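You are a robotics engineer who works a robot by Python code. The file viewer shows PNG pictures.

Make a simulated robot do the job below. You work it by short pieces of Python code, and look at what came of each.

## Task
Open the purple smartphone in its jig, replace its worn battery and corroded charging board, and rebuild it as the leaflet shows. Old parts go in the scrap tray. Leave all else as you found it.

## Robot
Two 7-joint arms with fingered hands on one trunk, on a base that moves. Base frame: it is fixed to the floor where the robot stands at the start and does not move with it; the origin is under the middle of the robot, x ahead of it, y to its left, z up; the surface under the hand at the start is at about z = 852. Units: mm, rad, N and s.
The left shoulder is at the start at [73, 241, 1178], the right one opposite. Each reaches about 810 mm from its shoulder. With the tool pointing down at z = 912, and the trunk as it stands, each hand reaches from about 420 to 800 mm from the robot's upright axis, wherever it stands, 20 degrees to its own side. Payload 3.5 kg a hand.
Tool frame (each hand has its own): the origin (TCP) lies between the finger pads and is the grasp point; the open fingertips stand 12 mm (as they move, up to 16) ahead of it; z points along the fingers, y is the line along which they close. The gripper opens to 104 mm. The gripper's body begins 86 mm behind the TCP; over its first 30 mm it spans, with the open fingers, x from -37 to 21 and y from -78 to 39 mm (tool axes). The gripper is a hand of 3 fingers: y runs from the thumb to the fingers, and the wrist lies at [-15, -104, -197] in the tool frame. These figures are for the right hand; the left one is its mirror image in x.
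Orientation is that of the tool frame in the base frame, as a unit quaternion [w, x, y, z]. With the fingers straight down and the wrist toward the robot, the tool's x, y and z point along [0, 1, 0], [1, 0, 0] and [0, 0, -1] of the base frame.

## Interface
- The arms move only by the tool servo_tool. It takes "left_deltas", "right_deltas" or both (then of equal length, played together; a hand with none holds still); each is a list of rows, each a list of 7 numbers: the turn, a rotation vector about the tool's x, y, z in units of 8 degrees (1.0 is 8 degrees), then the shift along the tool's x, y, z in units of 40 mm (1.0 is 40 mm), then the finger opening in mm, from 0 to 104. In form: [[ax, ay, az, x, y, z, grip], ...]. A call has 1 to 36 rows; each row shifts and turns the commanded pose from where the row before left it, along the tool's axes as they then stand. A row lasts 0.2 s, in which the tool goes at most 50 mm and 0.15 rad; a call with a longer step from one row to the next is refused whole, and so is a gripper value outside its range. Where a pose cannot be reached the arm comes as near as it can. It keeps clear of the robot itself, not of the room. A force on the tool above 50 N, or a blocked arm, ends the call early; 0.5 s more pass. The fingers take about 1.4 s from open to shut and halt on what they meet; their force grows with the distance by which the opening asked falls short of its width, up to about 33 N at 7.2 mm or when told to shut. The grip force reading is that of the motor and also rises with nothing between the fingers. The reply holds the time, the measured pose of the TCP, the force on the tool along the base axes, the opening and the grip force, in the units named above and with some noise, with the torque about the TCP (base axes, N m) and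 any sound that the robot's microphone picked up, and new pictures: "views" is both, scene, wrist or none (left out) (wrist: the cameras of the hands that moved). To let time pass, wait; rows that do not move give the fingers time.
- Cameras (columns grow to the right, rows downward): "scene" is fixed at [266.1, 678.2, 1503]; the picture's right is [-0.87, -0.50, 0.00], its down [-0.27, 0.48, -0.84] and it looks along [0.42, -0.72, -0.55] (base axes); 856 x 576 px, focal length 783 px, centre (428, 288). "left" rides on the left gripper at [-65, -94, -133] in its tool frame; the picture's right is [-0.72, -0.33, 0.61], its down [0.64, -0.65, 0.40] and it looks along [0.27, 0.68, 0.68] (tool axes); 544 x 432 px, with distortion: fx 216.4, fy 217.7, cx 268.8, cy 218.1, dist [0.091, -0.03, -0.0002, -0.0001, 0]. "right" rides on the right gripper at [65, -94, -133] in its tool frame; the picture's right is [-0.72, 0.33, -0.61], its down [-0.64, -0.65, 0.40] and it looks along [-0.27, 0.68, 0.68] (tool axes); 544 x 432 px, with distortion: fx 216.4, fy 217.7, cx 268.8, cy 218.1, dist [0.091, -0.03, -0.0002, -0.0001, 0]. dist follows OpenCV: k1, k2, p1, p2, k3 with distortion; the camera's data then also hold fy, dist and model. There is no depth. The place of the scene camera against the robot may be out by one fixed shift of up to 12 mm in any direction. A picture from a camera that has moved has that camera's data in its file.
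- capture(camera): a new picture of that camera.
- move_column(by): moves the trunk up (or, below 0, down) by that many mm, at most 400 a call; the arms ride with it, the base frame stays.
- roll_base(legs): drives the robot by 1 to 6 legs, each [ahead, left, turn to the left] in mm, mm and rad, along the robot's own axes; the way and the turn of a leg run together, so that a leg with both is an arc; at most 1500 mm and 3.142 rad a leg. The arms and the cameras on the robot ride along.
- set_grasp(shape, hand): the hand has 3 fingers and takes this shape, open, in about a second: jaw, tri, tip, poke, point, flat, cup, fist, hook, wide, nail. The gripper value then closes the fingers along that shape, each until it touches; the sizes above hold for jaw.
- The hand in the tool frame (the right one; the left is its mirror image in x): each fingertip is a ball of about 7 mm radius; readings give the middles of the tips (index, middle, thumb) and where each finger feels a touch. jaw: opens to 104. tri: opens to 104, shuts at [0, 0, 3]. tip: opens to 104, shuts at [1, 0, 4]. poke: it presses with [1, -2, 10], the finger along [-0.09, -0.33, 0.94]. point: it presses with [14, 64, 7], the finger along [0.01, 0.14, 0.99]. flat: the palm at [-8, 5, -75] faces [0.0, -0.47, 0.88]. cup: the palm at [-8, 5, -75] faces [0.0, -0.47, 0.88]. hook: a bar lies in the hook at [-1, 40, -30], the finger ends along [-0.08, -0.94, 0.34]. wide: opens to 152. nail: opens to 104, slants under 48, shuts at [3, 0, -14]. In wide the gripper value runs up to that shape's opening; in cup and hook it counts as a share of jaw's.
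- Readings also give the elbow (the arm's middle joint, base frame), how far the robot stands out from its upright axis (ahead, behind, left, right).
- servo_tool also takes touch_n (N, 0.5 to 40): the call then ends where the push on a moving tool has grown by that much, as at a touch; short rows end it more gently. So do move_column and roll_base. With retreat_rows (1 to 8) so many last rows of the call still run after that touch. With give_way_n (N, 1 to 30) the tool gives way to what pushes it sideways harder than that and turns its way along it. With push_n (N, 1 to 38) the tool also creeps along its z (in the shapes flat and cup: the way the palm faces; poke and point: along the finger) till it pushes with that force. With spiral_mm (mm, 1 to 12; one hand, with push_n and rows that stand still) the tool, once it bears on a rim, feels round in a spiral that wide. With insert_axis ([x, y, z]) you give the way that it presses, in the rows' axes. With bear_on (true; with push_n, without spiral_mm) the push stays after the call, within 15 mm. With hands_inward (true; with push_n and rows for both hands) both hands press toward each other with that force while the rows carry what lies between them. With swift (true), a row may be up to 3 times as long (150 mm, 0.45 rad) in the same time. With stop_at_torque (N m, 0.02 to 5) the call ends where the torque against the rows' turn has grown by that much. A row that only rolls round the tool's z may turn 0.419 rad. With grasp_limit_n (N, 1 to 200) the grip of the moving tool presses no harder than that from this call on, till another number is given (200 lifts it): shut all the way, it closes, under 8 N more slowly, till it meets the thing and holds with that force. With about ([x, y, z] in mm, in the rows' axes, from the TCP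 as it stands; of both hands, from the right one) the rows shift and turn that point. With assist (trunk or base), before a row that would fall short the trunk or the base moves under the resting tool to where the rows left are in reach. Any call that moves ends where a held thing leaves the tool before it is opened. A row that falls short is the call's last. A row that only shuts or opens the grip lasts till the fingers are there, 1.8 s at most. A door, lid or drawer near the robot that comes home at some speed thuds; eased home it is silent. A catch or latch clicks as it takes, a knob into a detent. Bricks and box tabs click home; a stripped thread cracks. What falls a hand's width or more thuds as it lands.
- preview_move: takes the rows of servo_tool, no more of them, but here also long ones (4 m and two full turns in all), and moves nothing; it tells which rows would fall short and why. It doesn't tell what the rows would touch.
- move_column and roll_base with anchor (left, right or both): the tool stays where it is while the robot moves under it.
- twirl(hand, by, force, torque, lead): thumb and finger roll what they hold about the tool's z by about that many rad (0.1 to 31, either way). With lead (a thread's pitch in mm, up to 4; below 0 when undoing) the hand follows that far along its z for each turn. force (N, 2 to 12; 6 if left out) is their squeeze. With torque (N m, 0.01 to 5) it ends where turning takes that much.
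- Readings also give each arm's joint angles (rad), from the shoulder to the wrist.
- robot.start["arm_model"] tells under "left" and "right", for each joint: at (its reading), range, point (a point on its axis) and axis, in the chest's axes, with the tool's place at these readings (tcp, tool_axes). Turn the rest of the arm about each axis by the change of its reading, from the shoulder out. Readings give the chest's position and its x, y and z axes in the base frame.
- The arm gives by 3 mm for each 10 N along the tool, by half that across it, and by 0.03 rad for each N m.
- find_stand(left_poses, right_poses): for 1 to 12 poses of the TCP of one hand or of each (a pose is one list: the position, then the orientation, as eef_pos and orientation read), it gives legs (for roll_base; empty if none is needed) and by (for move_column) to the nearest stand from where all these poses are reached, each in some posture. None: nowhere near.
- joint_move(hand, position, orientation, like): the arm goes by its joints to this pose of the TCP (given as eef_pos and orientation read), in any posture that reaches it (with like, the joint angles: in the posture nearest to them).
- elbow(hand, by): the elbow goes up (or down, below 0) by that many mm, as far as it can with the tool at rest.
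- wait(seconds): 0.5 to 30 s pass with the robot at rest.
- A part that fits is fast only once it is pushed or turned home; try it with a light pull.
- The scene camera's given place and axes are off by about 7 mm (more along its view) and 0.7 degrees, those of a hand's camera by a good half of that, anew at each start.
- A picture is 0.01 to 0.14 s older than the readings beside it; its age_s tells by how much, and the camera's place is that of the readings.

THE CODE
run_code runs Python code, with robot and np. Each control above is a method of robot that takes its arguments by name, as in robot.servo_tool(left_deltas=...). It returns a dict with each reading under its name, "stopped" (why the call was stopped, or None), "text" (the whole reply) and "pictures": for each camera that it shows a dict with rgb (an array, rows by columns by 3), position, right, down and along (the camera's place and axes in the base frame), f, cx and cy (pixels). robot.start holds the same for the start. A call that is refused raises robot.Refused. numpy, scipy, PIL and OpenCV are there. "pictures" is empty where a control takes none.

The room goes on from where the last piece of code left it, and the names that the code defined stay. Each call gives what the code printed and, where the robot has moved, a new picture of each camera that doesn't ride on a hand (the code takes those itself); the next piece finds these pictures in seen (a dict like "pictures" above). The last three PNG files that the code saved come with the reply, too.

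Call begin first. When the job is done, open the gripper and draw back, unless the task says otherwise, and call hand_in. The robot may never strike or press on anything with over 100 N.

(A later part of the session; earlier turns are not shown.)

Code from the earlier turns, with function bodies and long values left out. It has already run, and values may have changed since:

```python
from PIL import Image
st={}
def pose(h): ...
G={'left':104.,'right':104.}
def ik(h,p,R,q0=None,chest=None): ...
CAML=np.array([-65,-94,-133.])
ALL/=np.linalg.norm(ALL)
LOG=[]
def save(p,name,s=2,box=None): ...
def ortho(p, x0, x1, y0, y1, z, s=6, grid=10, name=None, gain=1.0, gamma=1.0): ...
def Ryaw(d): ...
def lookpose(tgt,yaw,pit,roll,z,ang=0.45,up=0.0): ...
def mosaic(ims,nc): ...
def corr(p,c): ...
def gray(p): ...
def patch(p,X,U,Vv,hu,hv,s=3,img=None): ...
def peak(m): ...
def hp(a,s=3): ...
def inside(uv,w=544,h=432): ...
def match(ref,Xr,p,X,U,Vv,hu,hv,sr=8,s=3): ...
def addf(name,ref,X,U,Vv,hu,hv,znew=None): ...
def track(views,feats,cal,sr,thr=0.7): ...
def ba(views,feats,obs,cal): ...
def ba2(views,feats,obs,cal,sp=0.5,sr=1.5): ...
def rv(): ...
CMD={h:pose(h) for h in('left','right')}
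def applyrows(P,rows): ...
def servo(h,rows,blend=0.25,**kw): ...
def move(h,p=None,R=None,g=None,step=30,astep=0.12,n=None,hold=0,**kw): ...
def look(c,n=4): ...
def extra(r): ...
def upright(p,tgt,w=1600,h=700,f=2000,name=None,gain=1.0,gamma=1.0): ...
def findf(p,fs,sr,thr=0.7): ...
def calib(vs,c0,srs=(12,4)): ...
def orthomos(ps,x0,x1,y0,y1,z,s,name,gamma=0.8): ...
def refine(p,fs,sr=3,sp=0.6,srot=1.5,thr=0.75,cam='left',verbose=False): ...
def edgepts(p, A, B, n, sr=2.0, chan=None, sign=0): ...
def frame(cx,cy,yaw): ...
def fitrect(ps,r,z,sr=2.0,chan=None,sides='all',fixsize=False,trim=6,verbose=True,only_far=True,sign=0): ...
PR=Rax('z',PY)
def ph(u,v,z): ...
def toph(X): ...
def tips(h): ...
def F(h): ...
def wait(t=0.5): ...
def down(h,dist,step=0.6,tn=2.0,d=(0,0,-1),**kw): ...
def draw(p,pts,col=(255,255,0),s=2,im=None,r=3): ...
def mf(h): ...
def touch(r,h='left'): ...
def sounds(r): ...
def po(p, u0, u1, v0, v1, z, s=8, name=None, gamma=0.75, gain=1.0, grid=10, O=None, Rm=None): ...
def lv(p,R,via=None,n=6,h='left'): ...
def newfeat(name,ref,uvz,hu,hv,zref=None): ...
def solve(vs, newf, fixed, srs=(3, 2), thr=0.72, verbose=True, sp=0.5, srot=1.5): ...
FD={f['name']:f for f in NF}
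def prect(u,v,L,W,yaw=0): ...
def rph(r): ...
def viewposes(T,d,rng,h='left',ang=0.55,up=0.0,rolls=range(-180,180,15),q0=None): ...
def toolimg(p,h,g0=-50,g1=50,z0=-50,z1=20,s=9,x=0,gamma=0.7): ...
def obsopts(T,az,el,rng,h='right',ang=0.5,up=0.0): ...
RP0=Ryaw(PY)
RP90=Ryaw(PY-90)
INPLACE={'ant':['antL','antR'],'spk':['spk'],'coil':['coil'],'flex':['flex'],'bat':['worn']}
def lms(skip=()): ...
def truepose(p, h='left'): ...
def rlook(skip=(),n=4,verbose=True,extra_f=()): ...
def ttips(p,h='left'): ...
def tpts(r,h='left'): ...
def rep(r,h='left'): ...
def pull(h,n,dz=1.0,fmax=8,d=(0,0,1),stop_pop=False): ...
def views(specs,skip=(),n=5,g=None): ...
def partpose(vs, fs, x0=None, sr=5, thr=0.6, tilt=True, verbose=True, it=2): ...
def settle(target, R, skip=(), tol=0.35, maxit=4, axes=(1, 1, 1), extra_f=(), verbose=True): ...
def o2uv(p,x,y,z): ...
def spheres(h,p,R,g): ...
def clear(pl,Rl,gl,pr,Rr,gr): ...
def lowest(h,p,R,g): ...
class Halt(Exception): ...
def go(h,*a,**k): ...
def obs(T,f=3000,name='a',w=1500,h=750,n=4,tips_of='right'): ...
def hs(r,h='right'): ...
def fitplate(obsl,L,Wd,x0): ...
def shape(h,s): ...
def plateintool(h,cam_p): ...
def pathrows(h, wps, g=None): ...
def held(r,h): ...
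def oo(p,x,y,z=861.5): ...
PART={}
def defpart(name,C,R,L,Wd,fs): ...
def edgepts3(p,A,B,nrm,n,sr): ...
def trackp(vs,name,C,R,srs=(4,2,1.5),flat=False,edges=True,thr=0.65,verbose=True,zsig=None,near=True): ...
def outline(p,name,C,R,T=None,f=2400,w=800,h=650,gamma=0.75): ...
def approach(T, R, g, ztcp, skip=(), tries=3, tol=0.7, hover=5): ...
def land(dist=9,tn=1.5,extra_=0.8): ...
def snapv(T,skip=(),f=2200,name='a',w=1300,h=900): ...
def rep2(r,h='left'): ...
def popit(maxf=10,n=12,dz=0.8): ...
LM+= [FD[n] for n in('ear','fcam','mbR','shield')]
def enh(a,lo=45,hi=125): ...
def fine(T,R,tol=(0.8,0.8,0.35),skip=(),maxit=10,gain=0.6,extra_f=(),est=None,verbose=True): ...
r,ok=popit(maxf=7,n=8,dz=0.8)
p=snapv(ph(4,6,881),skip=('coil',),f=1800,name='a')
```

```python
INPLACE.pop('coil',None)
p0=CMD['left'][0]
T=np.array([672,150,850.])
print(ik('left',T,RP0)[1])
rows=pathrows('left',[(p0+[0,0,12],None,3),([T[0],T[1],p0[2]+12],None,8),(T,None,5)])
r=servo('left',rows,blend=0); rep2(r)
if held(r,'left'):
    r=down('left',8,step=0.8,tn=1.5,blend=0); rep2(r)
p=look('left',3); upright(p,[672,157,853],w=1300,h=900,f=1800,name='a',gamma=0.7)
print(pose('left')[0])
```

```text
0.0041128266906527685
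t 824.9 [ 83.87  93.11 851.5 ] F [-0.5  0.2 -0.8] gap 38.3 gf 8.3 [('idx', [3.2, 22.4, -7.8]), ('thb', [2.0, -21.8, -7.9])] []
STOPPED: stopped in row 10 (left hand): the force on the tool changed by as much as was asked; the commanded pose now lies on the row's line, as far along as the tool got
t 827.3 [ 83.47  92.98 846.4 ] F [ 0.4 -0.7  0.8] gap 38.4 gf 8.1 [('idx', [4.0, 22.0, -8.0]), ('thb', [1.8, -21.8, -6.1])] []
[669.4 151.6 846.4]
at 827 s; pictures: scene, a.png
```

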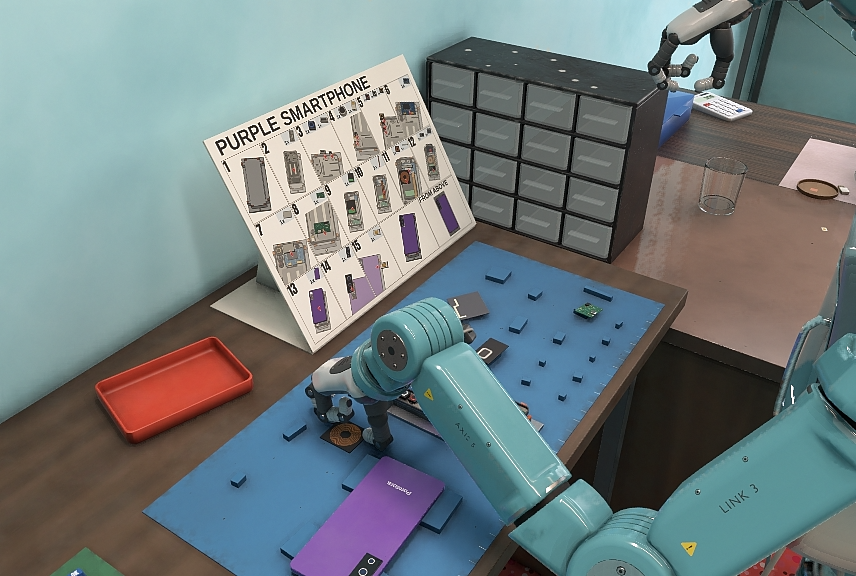

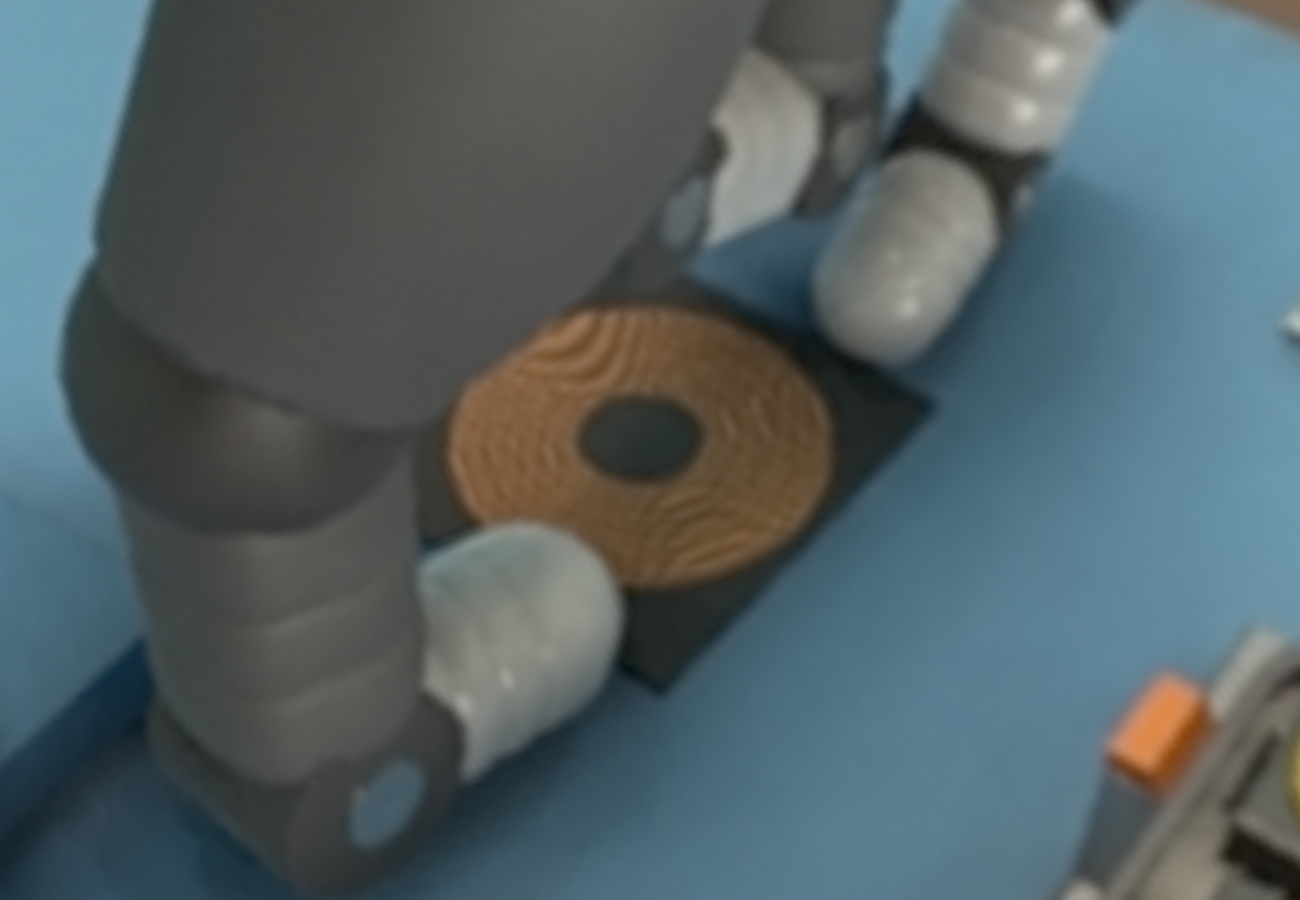

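```python
COILREL=pose('left')
r=move('left',g=43,hold=3,blend=0); rep2(r)
r=go('left',CMD['left'][0]+[0,0,8],step=4); r=go('left',CMD['left'][0]+[0,0,60],step=20,hold=1)
pc=look('left',4); 
COIL=trackp([pc],'coil',np.array([670.5,159,853.7]),RP0*0+PR,flat=True)
Image.fromarray(outline(pc,'coil',*COIL)).save('a.png')
print(CAML,ALL,RP0,RP90)
```

```text
t 828.7 [ 83.57  92.99 846.3 ] F [0.  0.  0.8] gap 43.2 gf 0.0 [('idx', [-4.9, 26.3, -6.6])] []
coil C [672.65 157.8  853.7 ] rel seat [ 82.11  93.23 -27.5 ] rot [ 0.   -0.   -0.15] nf 1 [0.92] ne 37 med 0.44
[ -65.  -94. -133.] [0.27 0.68 0.68] [[ 0.06  1.    0.  ]
 [ 1.   -0.06  0.  ]
 [ 0.    0.   -1.  ]] [[ 1.   -0.06  0.  ]
 [-0.06 -1.    0.  ]
 [ 0.    0.   -1.  ]]
at 831 s; pictures: scene, a.png
```

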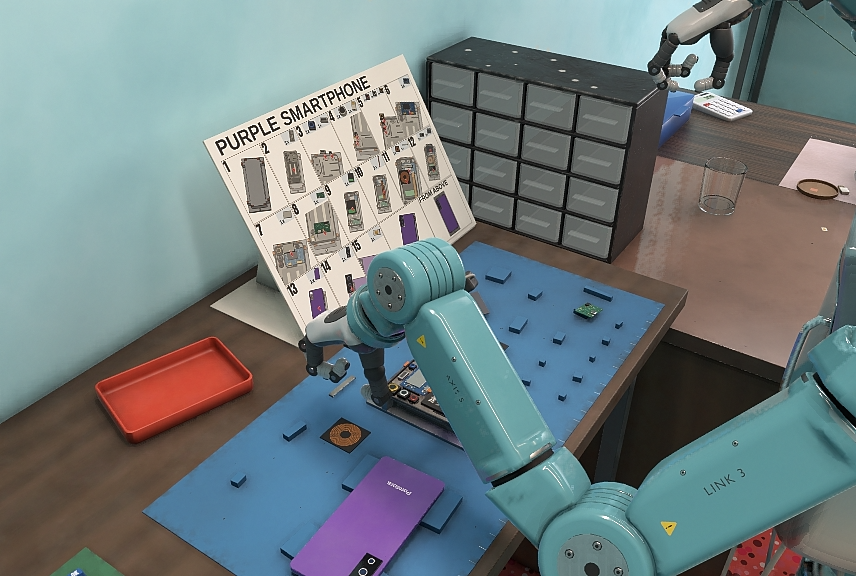

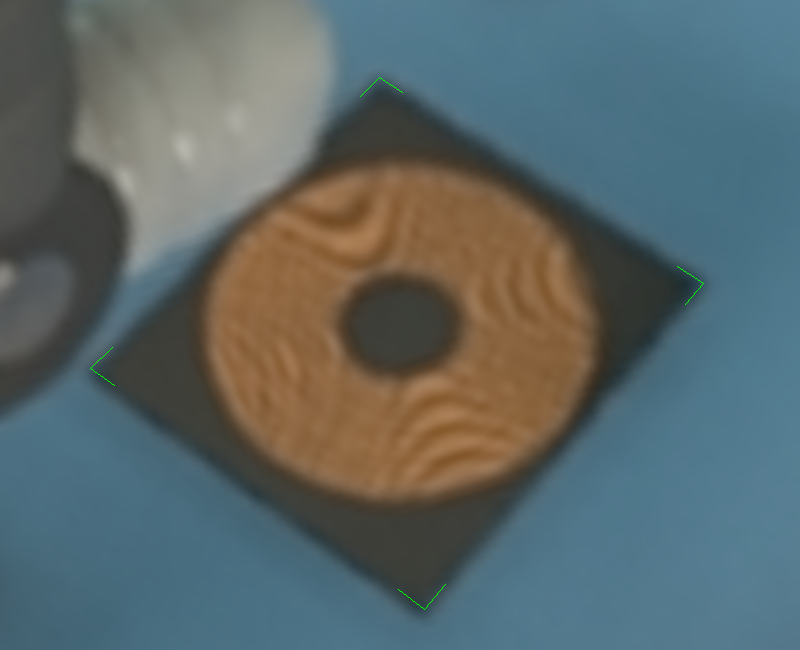

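```python
Tg=ph(-10,-10,880)
specs=[(Tg,0,0,0,905,0.45,0),(Tg,-45,0,0,905,0.45,0),(Tg,-90,0,0,905,0.45,0),(Tg,35,0,0,905,0.45,0)]
for s_ in specs:
    p_,R_=lookpose(*s_[:6],up=s_[6]); print(p_,ik('left',p_,R_)[1])
VF=views(specs,g=30)
ims=[po(v,-85,60,-42,42,880.3,s=6) for v in VF]
Image.fromarray(mosaic(ims[:3],3)).save('a.png')
upright(VF[0],Tg,w=1600,h=1000,f=2000,name='b',gamma=0.7);
upright(VF[2],Tg,w=1600,h=1000,f=2000,name='c',gamma=0.7);
```

```text
[579.02 132.42 905.  ] 0.003076695542519457
[631.06 102.95 905.  ] 0.004236192630300294
[647.03  45.32 905.  ] 0.011905758834128975
[532.82 123.87 905.  ] 0.03011644354562862
at 843 s; pictures: scene, a.png, b.png, c.png
```

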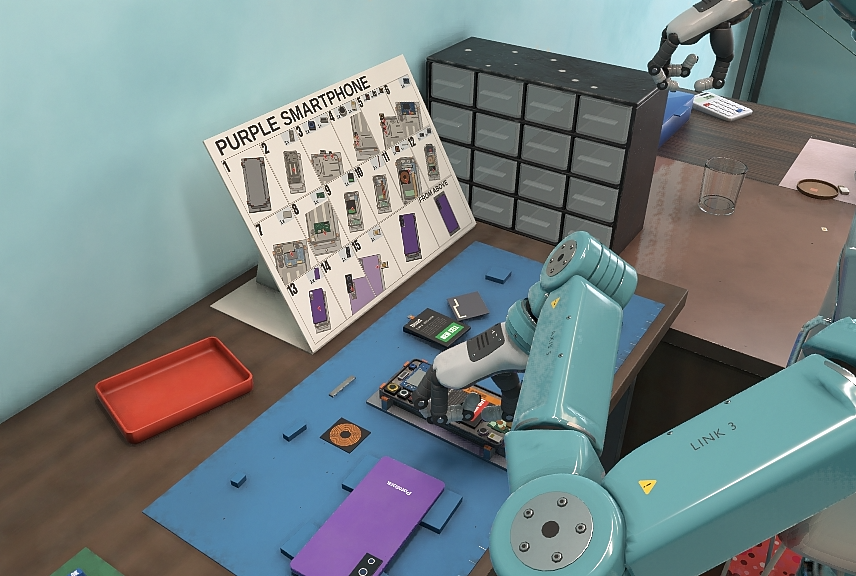

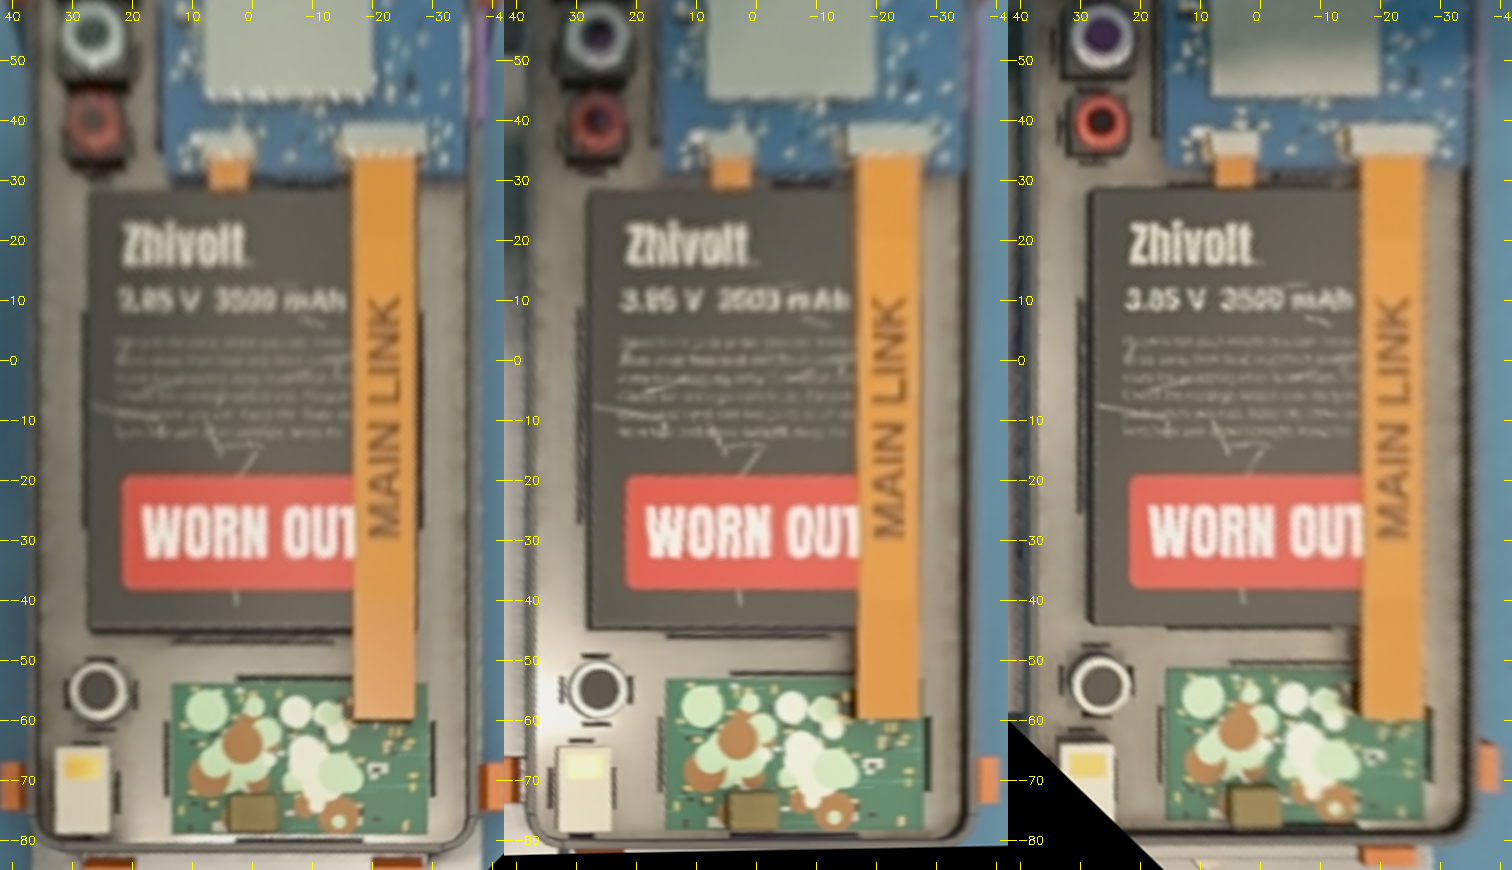

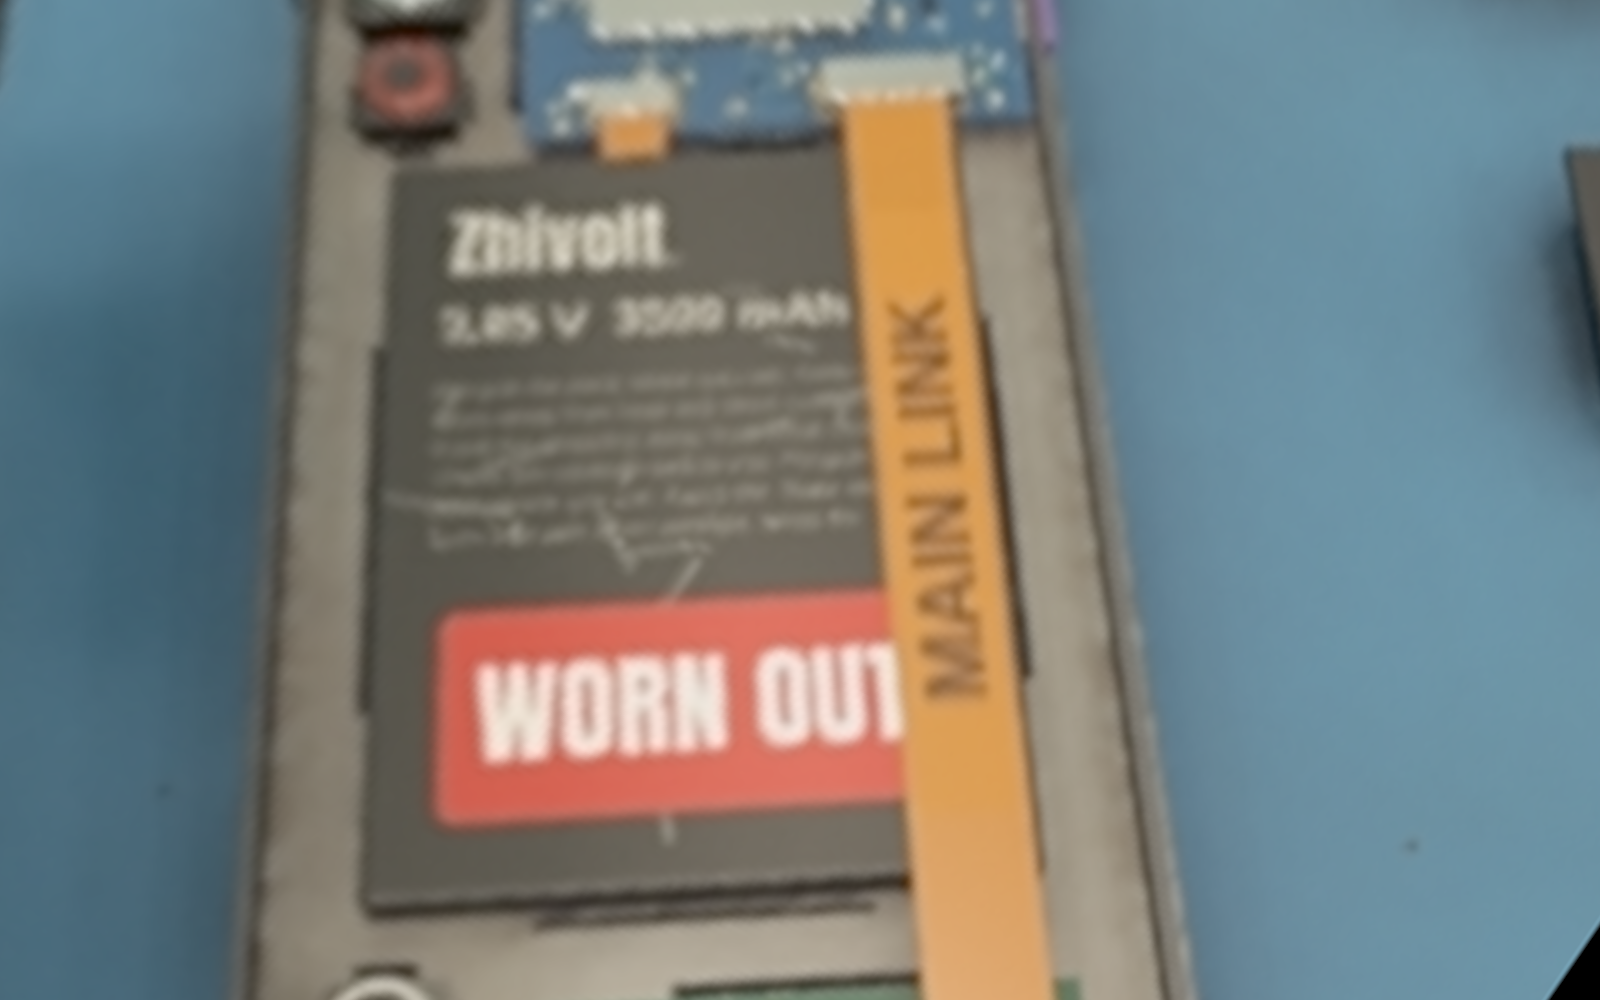

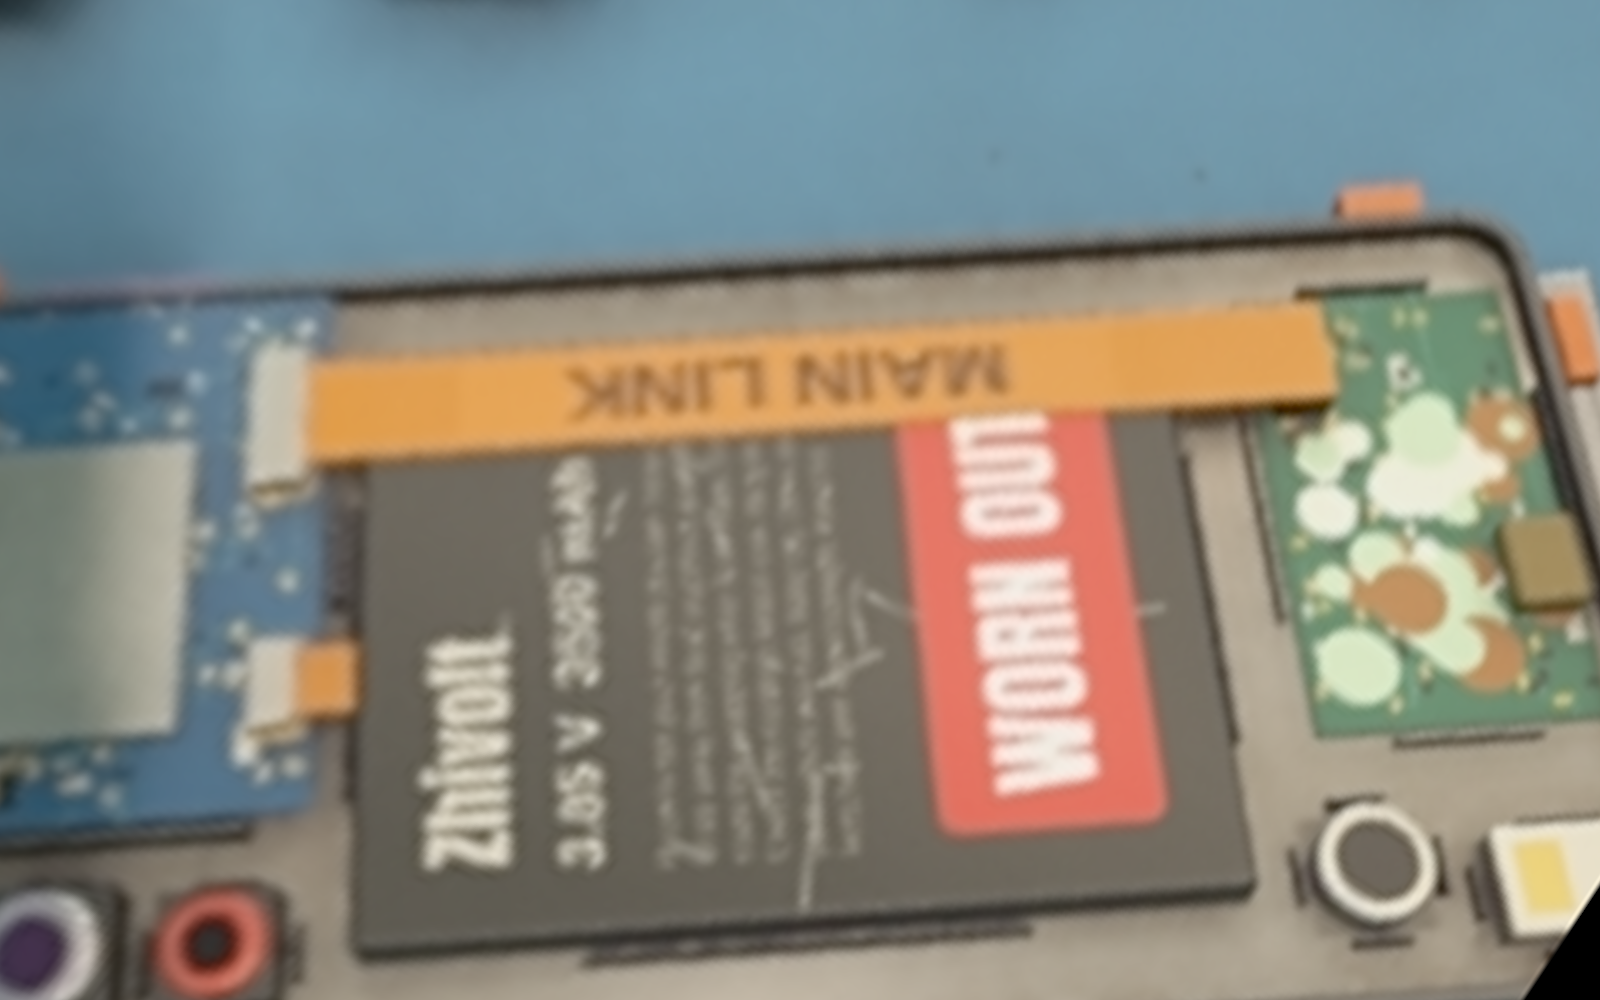

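```python
ref=VF[1]
nf=[newfeat('zh',ref,(19,11,880),5,12),newfeat('mah',ref,(9.5,3,880),3.5,18),newfeat('ml1',ref,(2,-22,880.5),9,4),newfeat('ml2',ref,(-21,-22,880.5),9,4),
    newfeat('plugF',ref,(36,-22,880.6),4,8),newfeat('plugB',ref,(35,4,880.3),4,5),newfeat('worn2',ref,(-28,5,880),10,18),newfeat('usb2',ref,(-75.3,0,879),4.5,5.5),newfeat('ob1',ref,(-60,5,876),6,8),newfeat('ob2',ref,(-64,-10,876),8,6)]
VF2=solve(VF,nf,LM)
F2={f['name']:f for f in nf}
for z in (880.2,880.55,880.9):
    r_=fitrect(VF2,prect(-13,-22.1,94,10.3),z,sides=[1,2,3],only_far=False,trim=2,sr=1.5); print(z,rph(r_))
r_=fitrect(VF2,prect(-8.2,0.4,74,55.2),880.0,sides=[0,1,2],only_far=True); print(rph(r_))
for z in (875.3,875.7,876.1):
    r_=fitrect(VF2,prect(-66,-8.1,26.3,43.9),z,only_far=False,trim=1,sr=1.5); print(z,rph(r_))
```

```text
zh [ 18.98  11.07 880.15] 4 0.03
mah [  9.53   3.04 880.11] 4 0.03
ml1 [  1.96 -21.83 880.74] 4 0.04
ml2 [-21.   -21.89 880.69] 4 0.05
plugF [ 35.98 -21.63 880.83] 4 0.14
plugB [ 35.4    3.82 879.68] 4 0.05
worn2 [-27.95   5.05 880.07] 4 0.02
usb2 [-75.39  -0.51 877.28] 2 0.04
ob1 [-59.97   5.1  876.27] 4 0.03
ob2 [-63.98  -9.86 876.26] 4 0.05
fixed obs 38 max d [0.92 1.2  0.28 1.55 1.71 0.63]
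rect [565.89  43.01  -3.67  93.91  10.09] n [0, 12, 82, 88] med 0.1
880.2 [-12.82 -22.06   0.03  93.91  10.09]
rect [565.87  43.12  -3.63  93.92  10.03] n [0, 12, 83, 88] med 0.09
880.55 [-12.84 -21.95   0.07  93.92  10.03]
rect [565.86  43.23  -3.61  93.93   9.96] n [0, 12, 85, 88] med 0.19
880.9 [-12.86 -21.85   0.09  93.93   9.96]
rect [571.95  64.89  -3.73  73.91  55.08] n [38, 10, 30, 0] med 0.16
[-8.17  0.16 -0.03 73.91 55.08]
rect [513.26  60.44  -3.64  27.7   44.19] n [34, 16, 20, 20] med 0.38
875.3 [-66.46  -8.07   0.06  27.7   44.19]
rect [513.7   60.49  -3.57  26.81  44.16] n [35, 30, 19, 20] med 0.6
875.7 [-66.02  -7.99   0.13  26.81  44.16]
rect [513.67  60.53  -3.42  26.82  44.11] n [35, 30, 22, 20] med 0.51
876.1 [-66.05  -7.95   0.28  26.82  44.11]
at 843 s; pictures: none, as the robot has not moved
```

```python
defpart('flex',ph(-12.84,-21.92,880.7),PR,93.9,10.0,[F2['ml1'],F2['ml2'],F2['plugF']])
defpart('bat',ph(-8.17,0.2,880.1),PR,73.9,55.1,[F2['zh'],F2['mah']])
defpart('old',ph(-66.05,-7.98,876.26),PR,26.6,44.1,[F2['ob1'],F2['ob2']])
INPLACE={'flex':['ml1','ml2'],'bat':['worn2','zh'],'old':['ob1']}
FD.update(F2)
print(np.array(st['left_fingertips']),G)
a=ortho(pc,600,800,100,340,853,s=4,gamma=0.8); b=ortho(seen['scene'],430,950,-330,360,853,s=2,grid=50)
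Image.fromarray(a).save('a.png');Image.fromarray(b).save('b.png')
print(ik('left',np.array([690,230,846.]),RP90), ik('left',ph(-14,-22,873),RP90))
```

```text
[[ -1.7  21.6 -13.9]
 [  8.5  -3.8 -46.6]
 [ -1.4 -22.4 -14.4]] {'left': 30.0, 'right': 20.0}
(array([ 1.45,  0.43, -1.32,  0.2 ,  1.99, -1.56, -1.95]), 13.282895932444694) (array([ 0.9 ,  0.61, -0.7 ,  1.64,  1.45, -1.49, -0.93]), 0.020898394364502117)
at 843 s; pictures: a.png, b.png
```

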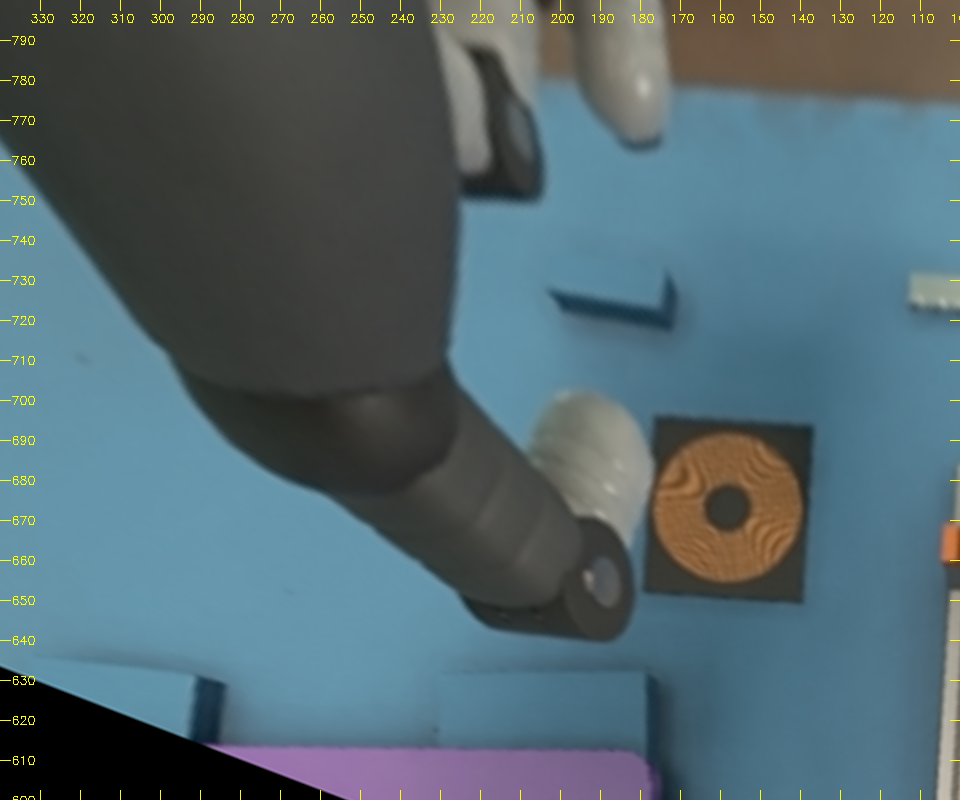

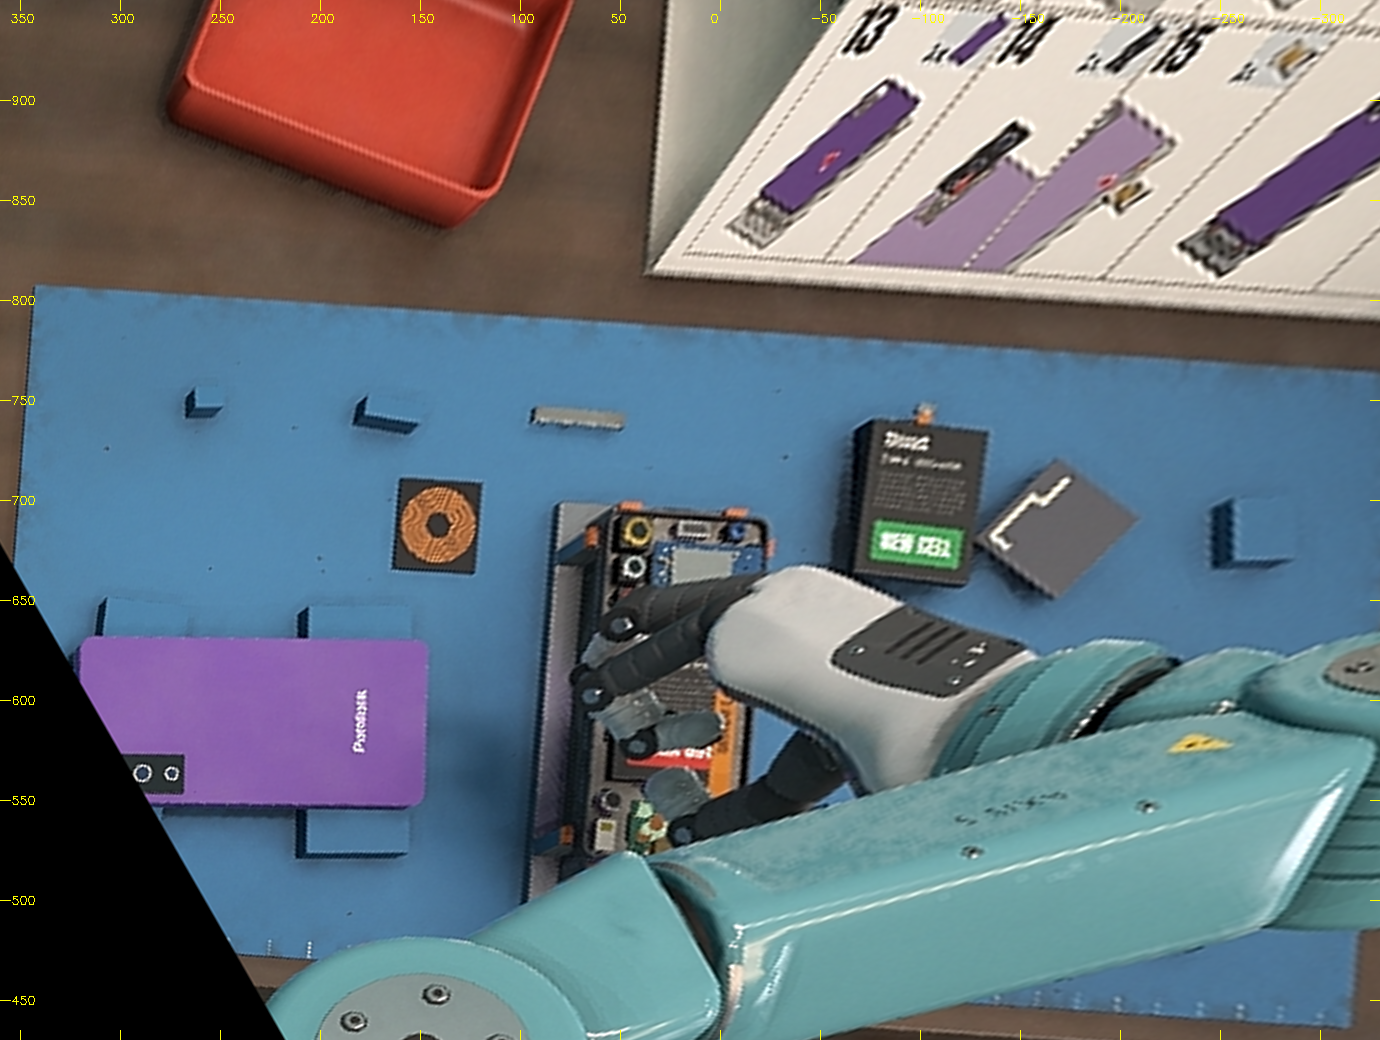

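```python
print(ik('left',np.array([678,255,846.]),Ryaw(-3.7))[1], ik('left',np.array([678,255,890.]),Ryaw(-3.7))[1])
go('left',CMD['left'][0]+[0,0,25],step=15)
T=ph(-16,-21.9,873)
go('left',T+[0,0,55],RP90,g=13,step=25)
p=approach(T,RP90,13,873,hover=4)
print(np.array(st['left_fingertips']))
r=land(); 
p=snapv(ph(-14,-22,880),f=2000)
```

```text
0.017185554759008053 0.015560332670931109
  hover err [ 1.2  -0.52  0.65] [-0.27 -0.13 -0.02] True
  hover err [-1.01  1.99  0.83] [-0.27 -0.25 -0.06] True
  hover err [ 0.8  -0.29 -1.18] [-0.23 -0.24 -0.12] True
[[ -3.1  13.8 -14.8]
 [  8.5  -3.8 -46.6]
 [ -3.2 -13.9 -15.2]]
STOPPED: stopped in row 12 (left hand): the force on the tool changed by as much as was asked; the commanded pose now lies on the row's line, as far along as the tool got
[-15.15 -22.93 871.2 ] F [-0.5  0.1  1.7] gap 14.4 gf 0.0 [('thb', [-16.4, -10.9, 879.4])] []
true [-14.74 -22.2  871.83]
at 857 s; pictures: scene, a.png
```

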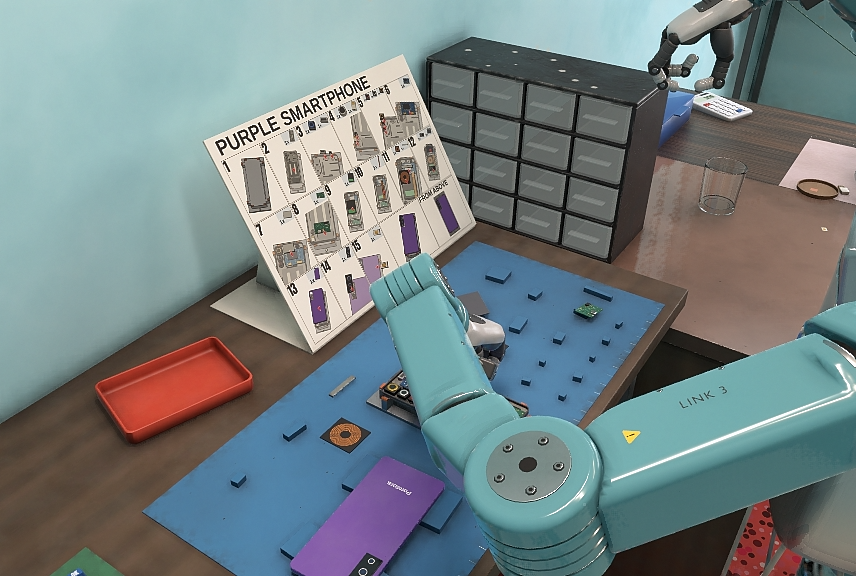

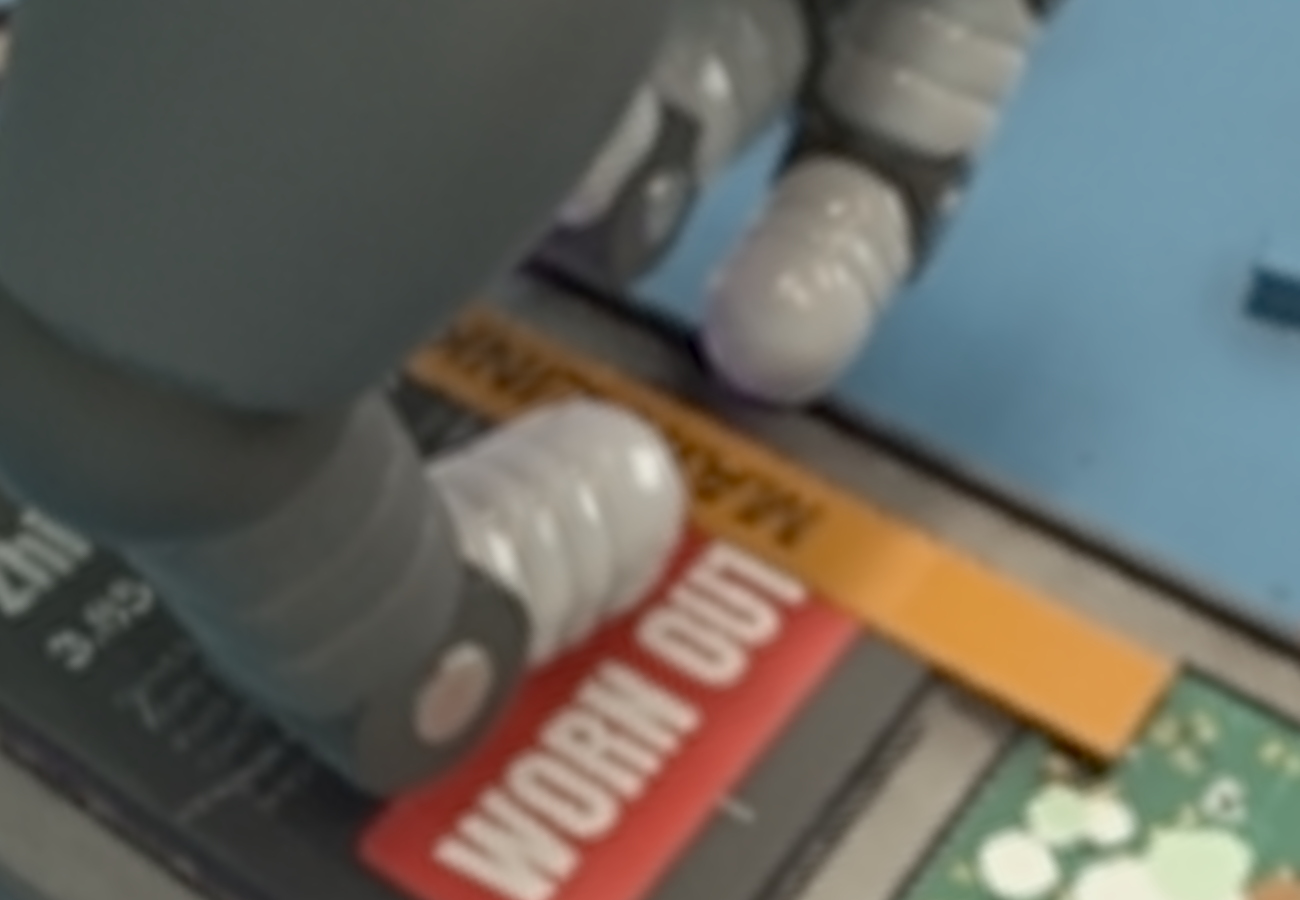

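```python
r=move('left',g=0,hold=5,blend=0,grasp_limit_n=6); rep2(r); rep(r)
p=snapv(ph(-14,-22,880),skip=('flex',),f=2000)
trackp([p],'flex',PART['flex']['C'],PR,flat=True);
```

```text
t 859.1 [-14.83 -23.31 871.4 ] F [ 0.4 -0.4  2.6] gap 7.5 gf 5.4 [('idx', [-4.5, 4.9, -7.8]), ('thb', [0.5, -6.9, -7.7])] []
[-14.83 -23.31 871.4 ] F [ 0.4 -0.4  2.6] gap 7.5 gf 5.4 [('idx', [-19.3, -28.2, 879.2]), ('thb', [-14.3, -16.4, 879.1])] []
true [-14.38 -22.6  872.04]
flex C [565.93  42.96 880.7 ] rel seat [ 0.07 -0.19  0.  ] rot [-0.    0.   -0.14] nf 0 [] ne 21 med 0.13
at 859 s; pictures: scene, a.png
```

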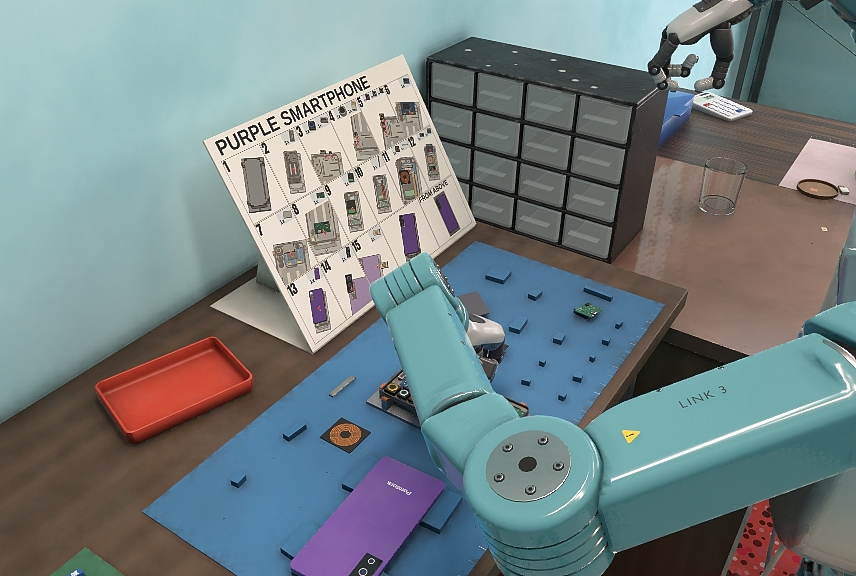

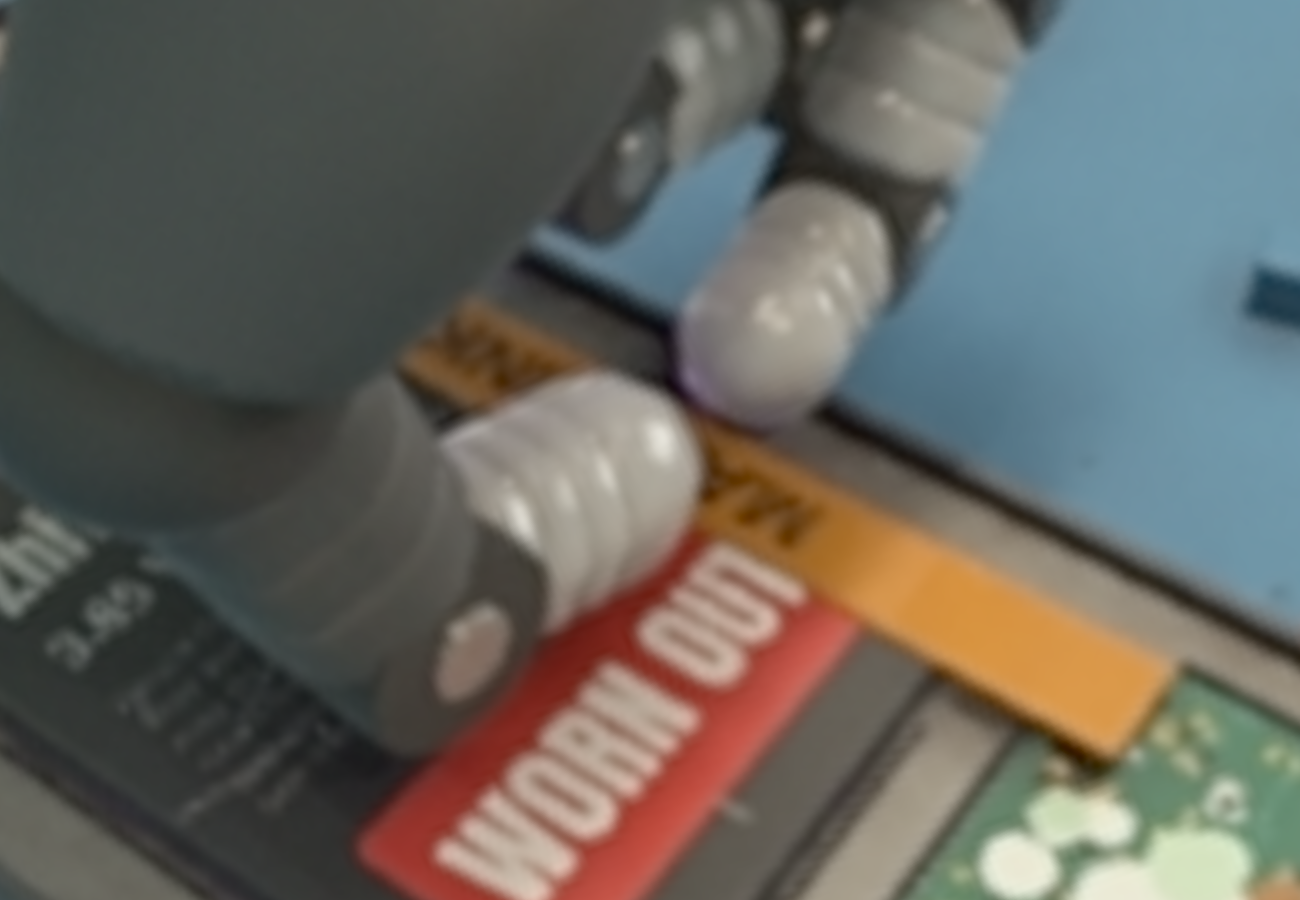

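```python
r=move('left',g=0,hold=2,blend=0,grasp_limit_n=8); rep2(r)
r,ok=popit(maxf=7,n=8,dz=0.8); print(ok)
p=snapv(ph(-14,-22,880),skip=('flex',),f=2000)
trackp([p],'flex',PART['flex']['C'],PR);
```

```text
t 859.8 [-15.13 -23.32 871.4 ] F [ 0.6 -0.7  2.5] gap 7.1 gf 5.0 [('idx', [-5.4, 5.4, -8.0]), ('thb', [1.4, -6.7, -8.2])] []
STOPPED: stopped in row 3 (left hand): the held thing left the tool; the commanded pose is now the measured one
t 860.8 [-14.82 -23.41 872.2 ] F [ 1.5 -1.8  0.3] gap 6.6 gf 5.8 [('idx', [-5.4, 3.9, -7.4]), ('thb', [1.8, -6.3, -8.0])] []
True
true [-14.88 -23.37 871.92]
flex C [565.6   44.49 883.29] rel seat [-0.36  1.31  2.59] rot [-0.22 -1.18  0.6 ] nf 0 [] ne 19 med 0.25
at 861 s; pictures: scene, a.png
```

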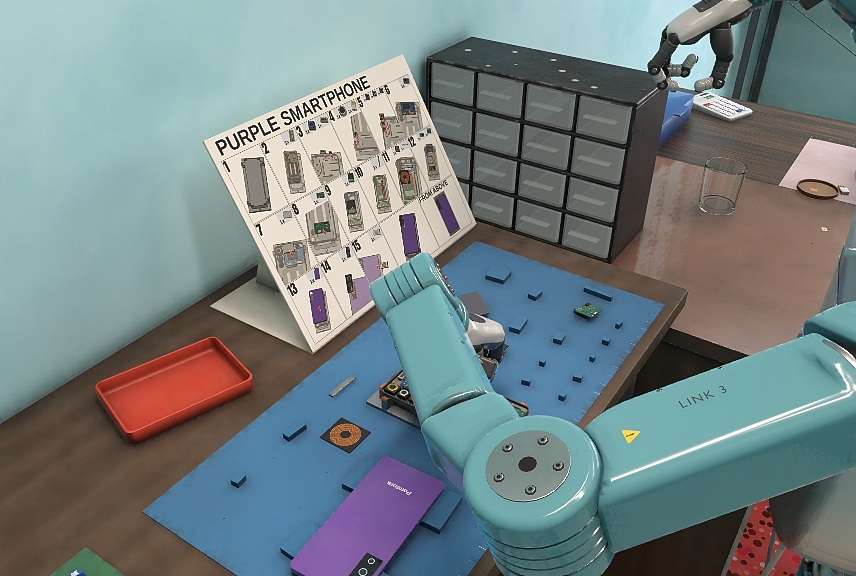

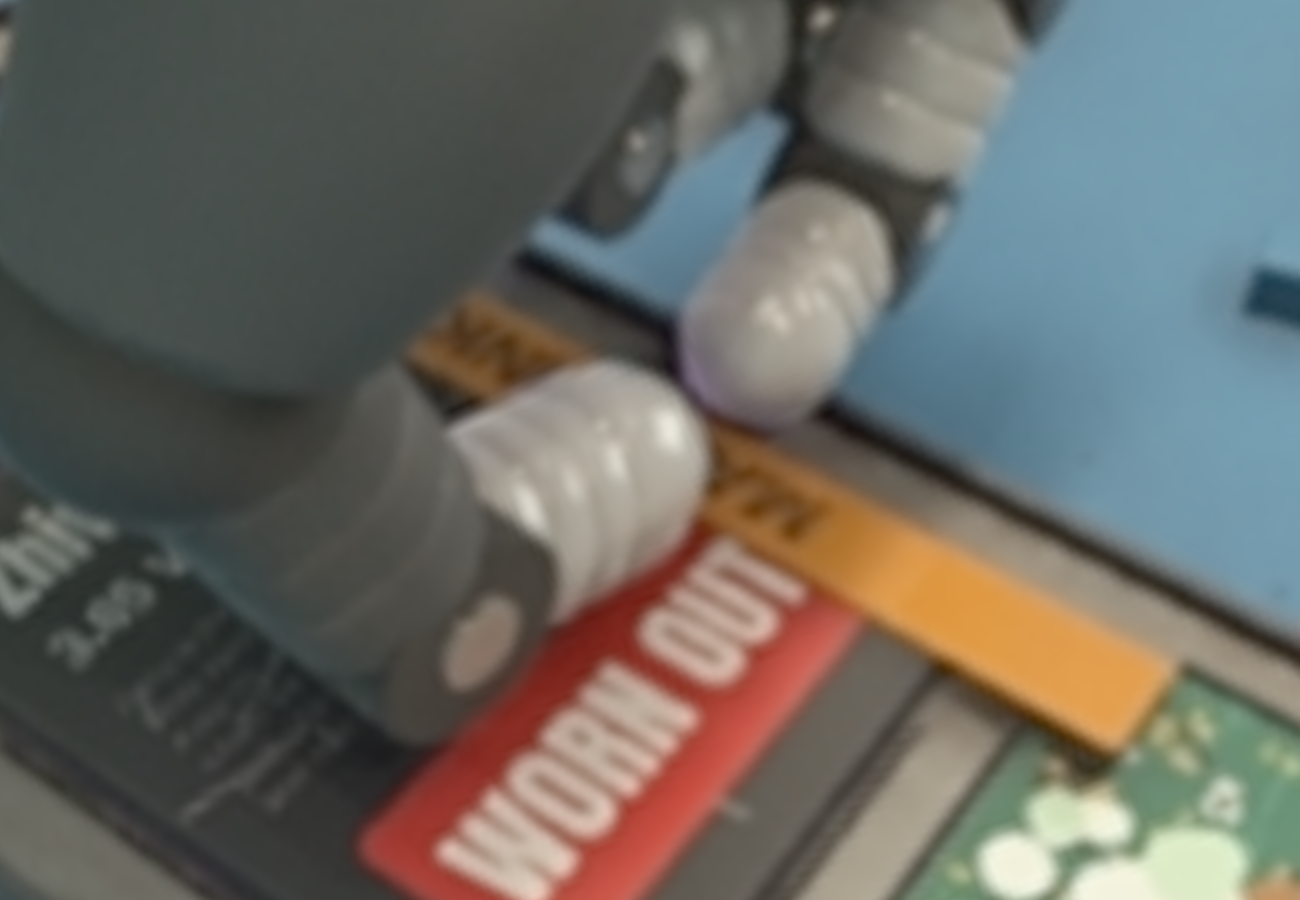

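```python
print([ [l for l in t.split('\n') if 'heard' in l or 'sound' in l] for t in LOG[-4:]])
r,ok=popit(maxf=7,n=5,dz=0.8); print(ok)
p=snapv(ph(-14,-22,880),skip=('flex',),f=2000)
trackp([p],'flex',PART['flex']['C'],PR);
```

```text
[[], [], [], []]
STOPPED: stopped in row 3 (left hand): the held thing left the tool; the commanded pose is now the measured one
t 862.2 [-15.36 -21.34 874.3 ] F [ 0.3 -0.6  0.4] gap 0.0 gf 4.1 [] []
True
true [-15.82 -21.61 873.5 ]
flex C [565.45  46.16 884.71] rel seat [-0.62  2.97  4.01] rot [-0.87 -2.81 -0.21] nf 0 [] ne 20 med 0.28
at 862 s; pictures: scene, a.png
```

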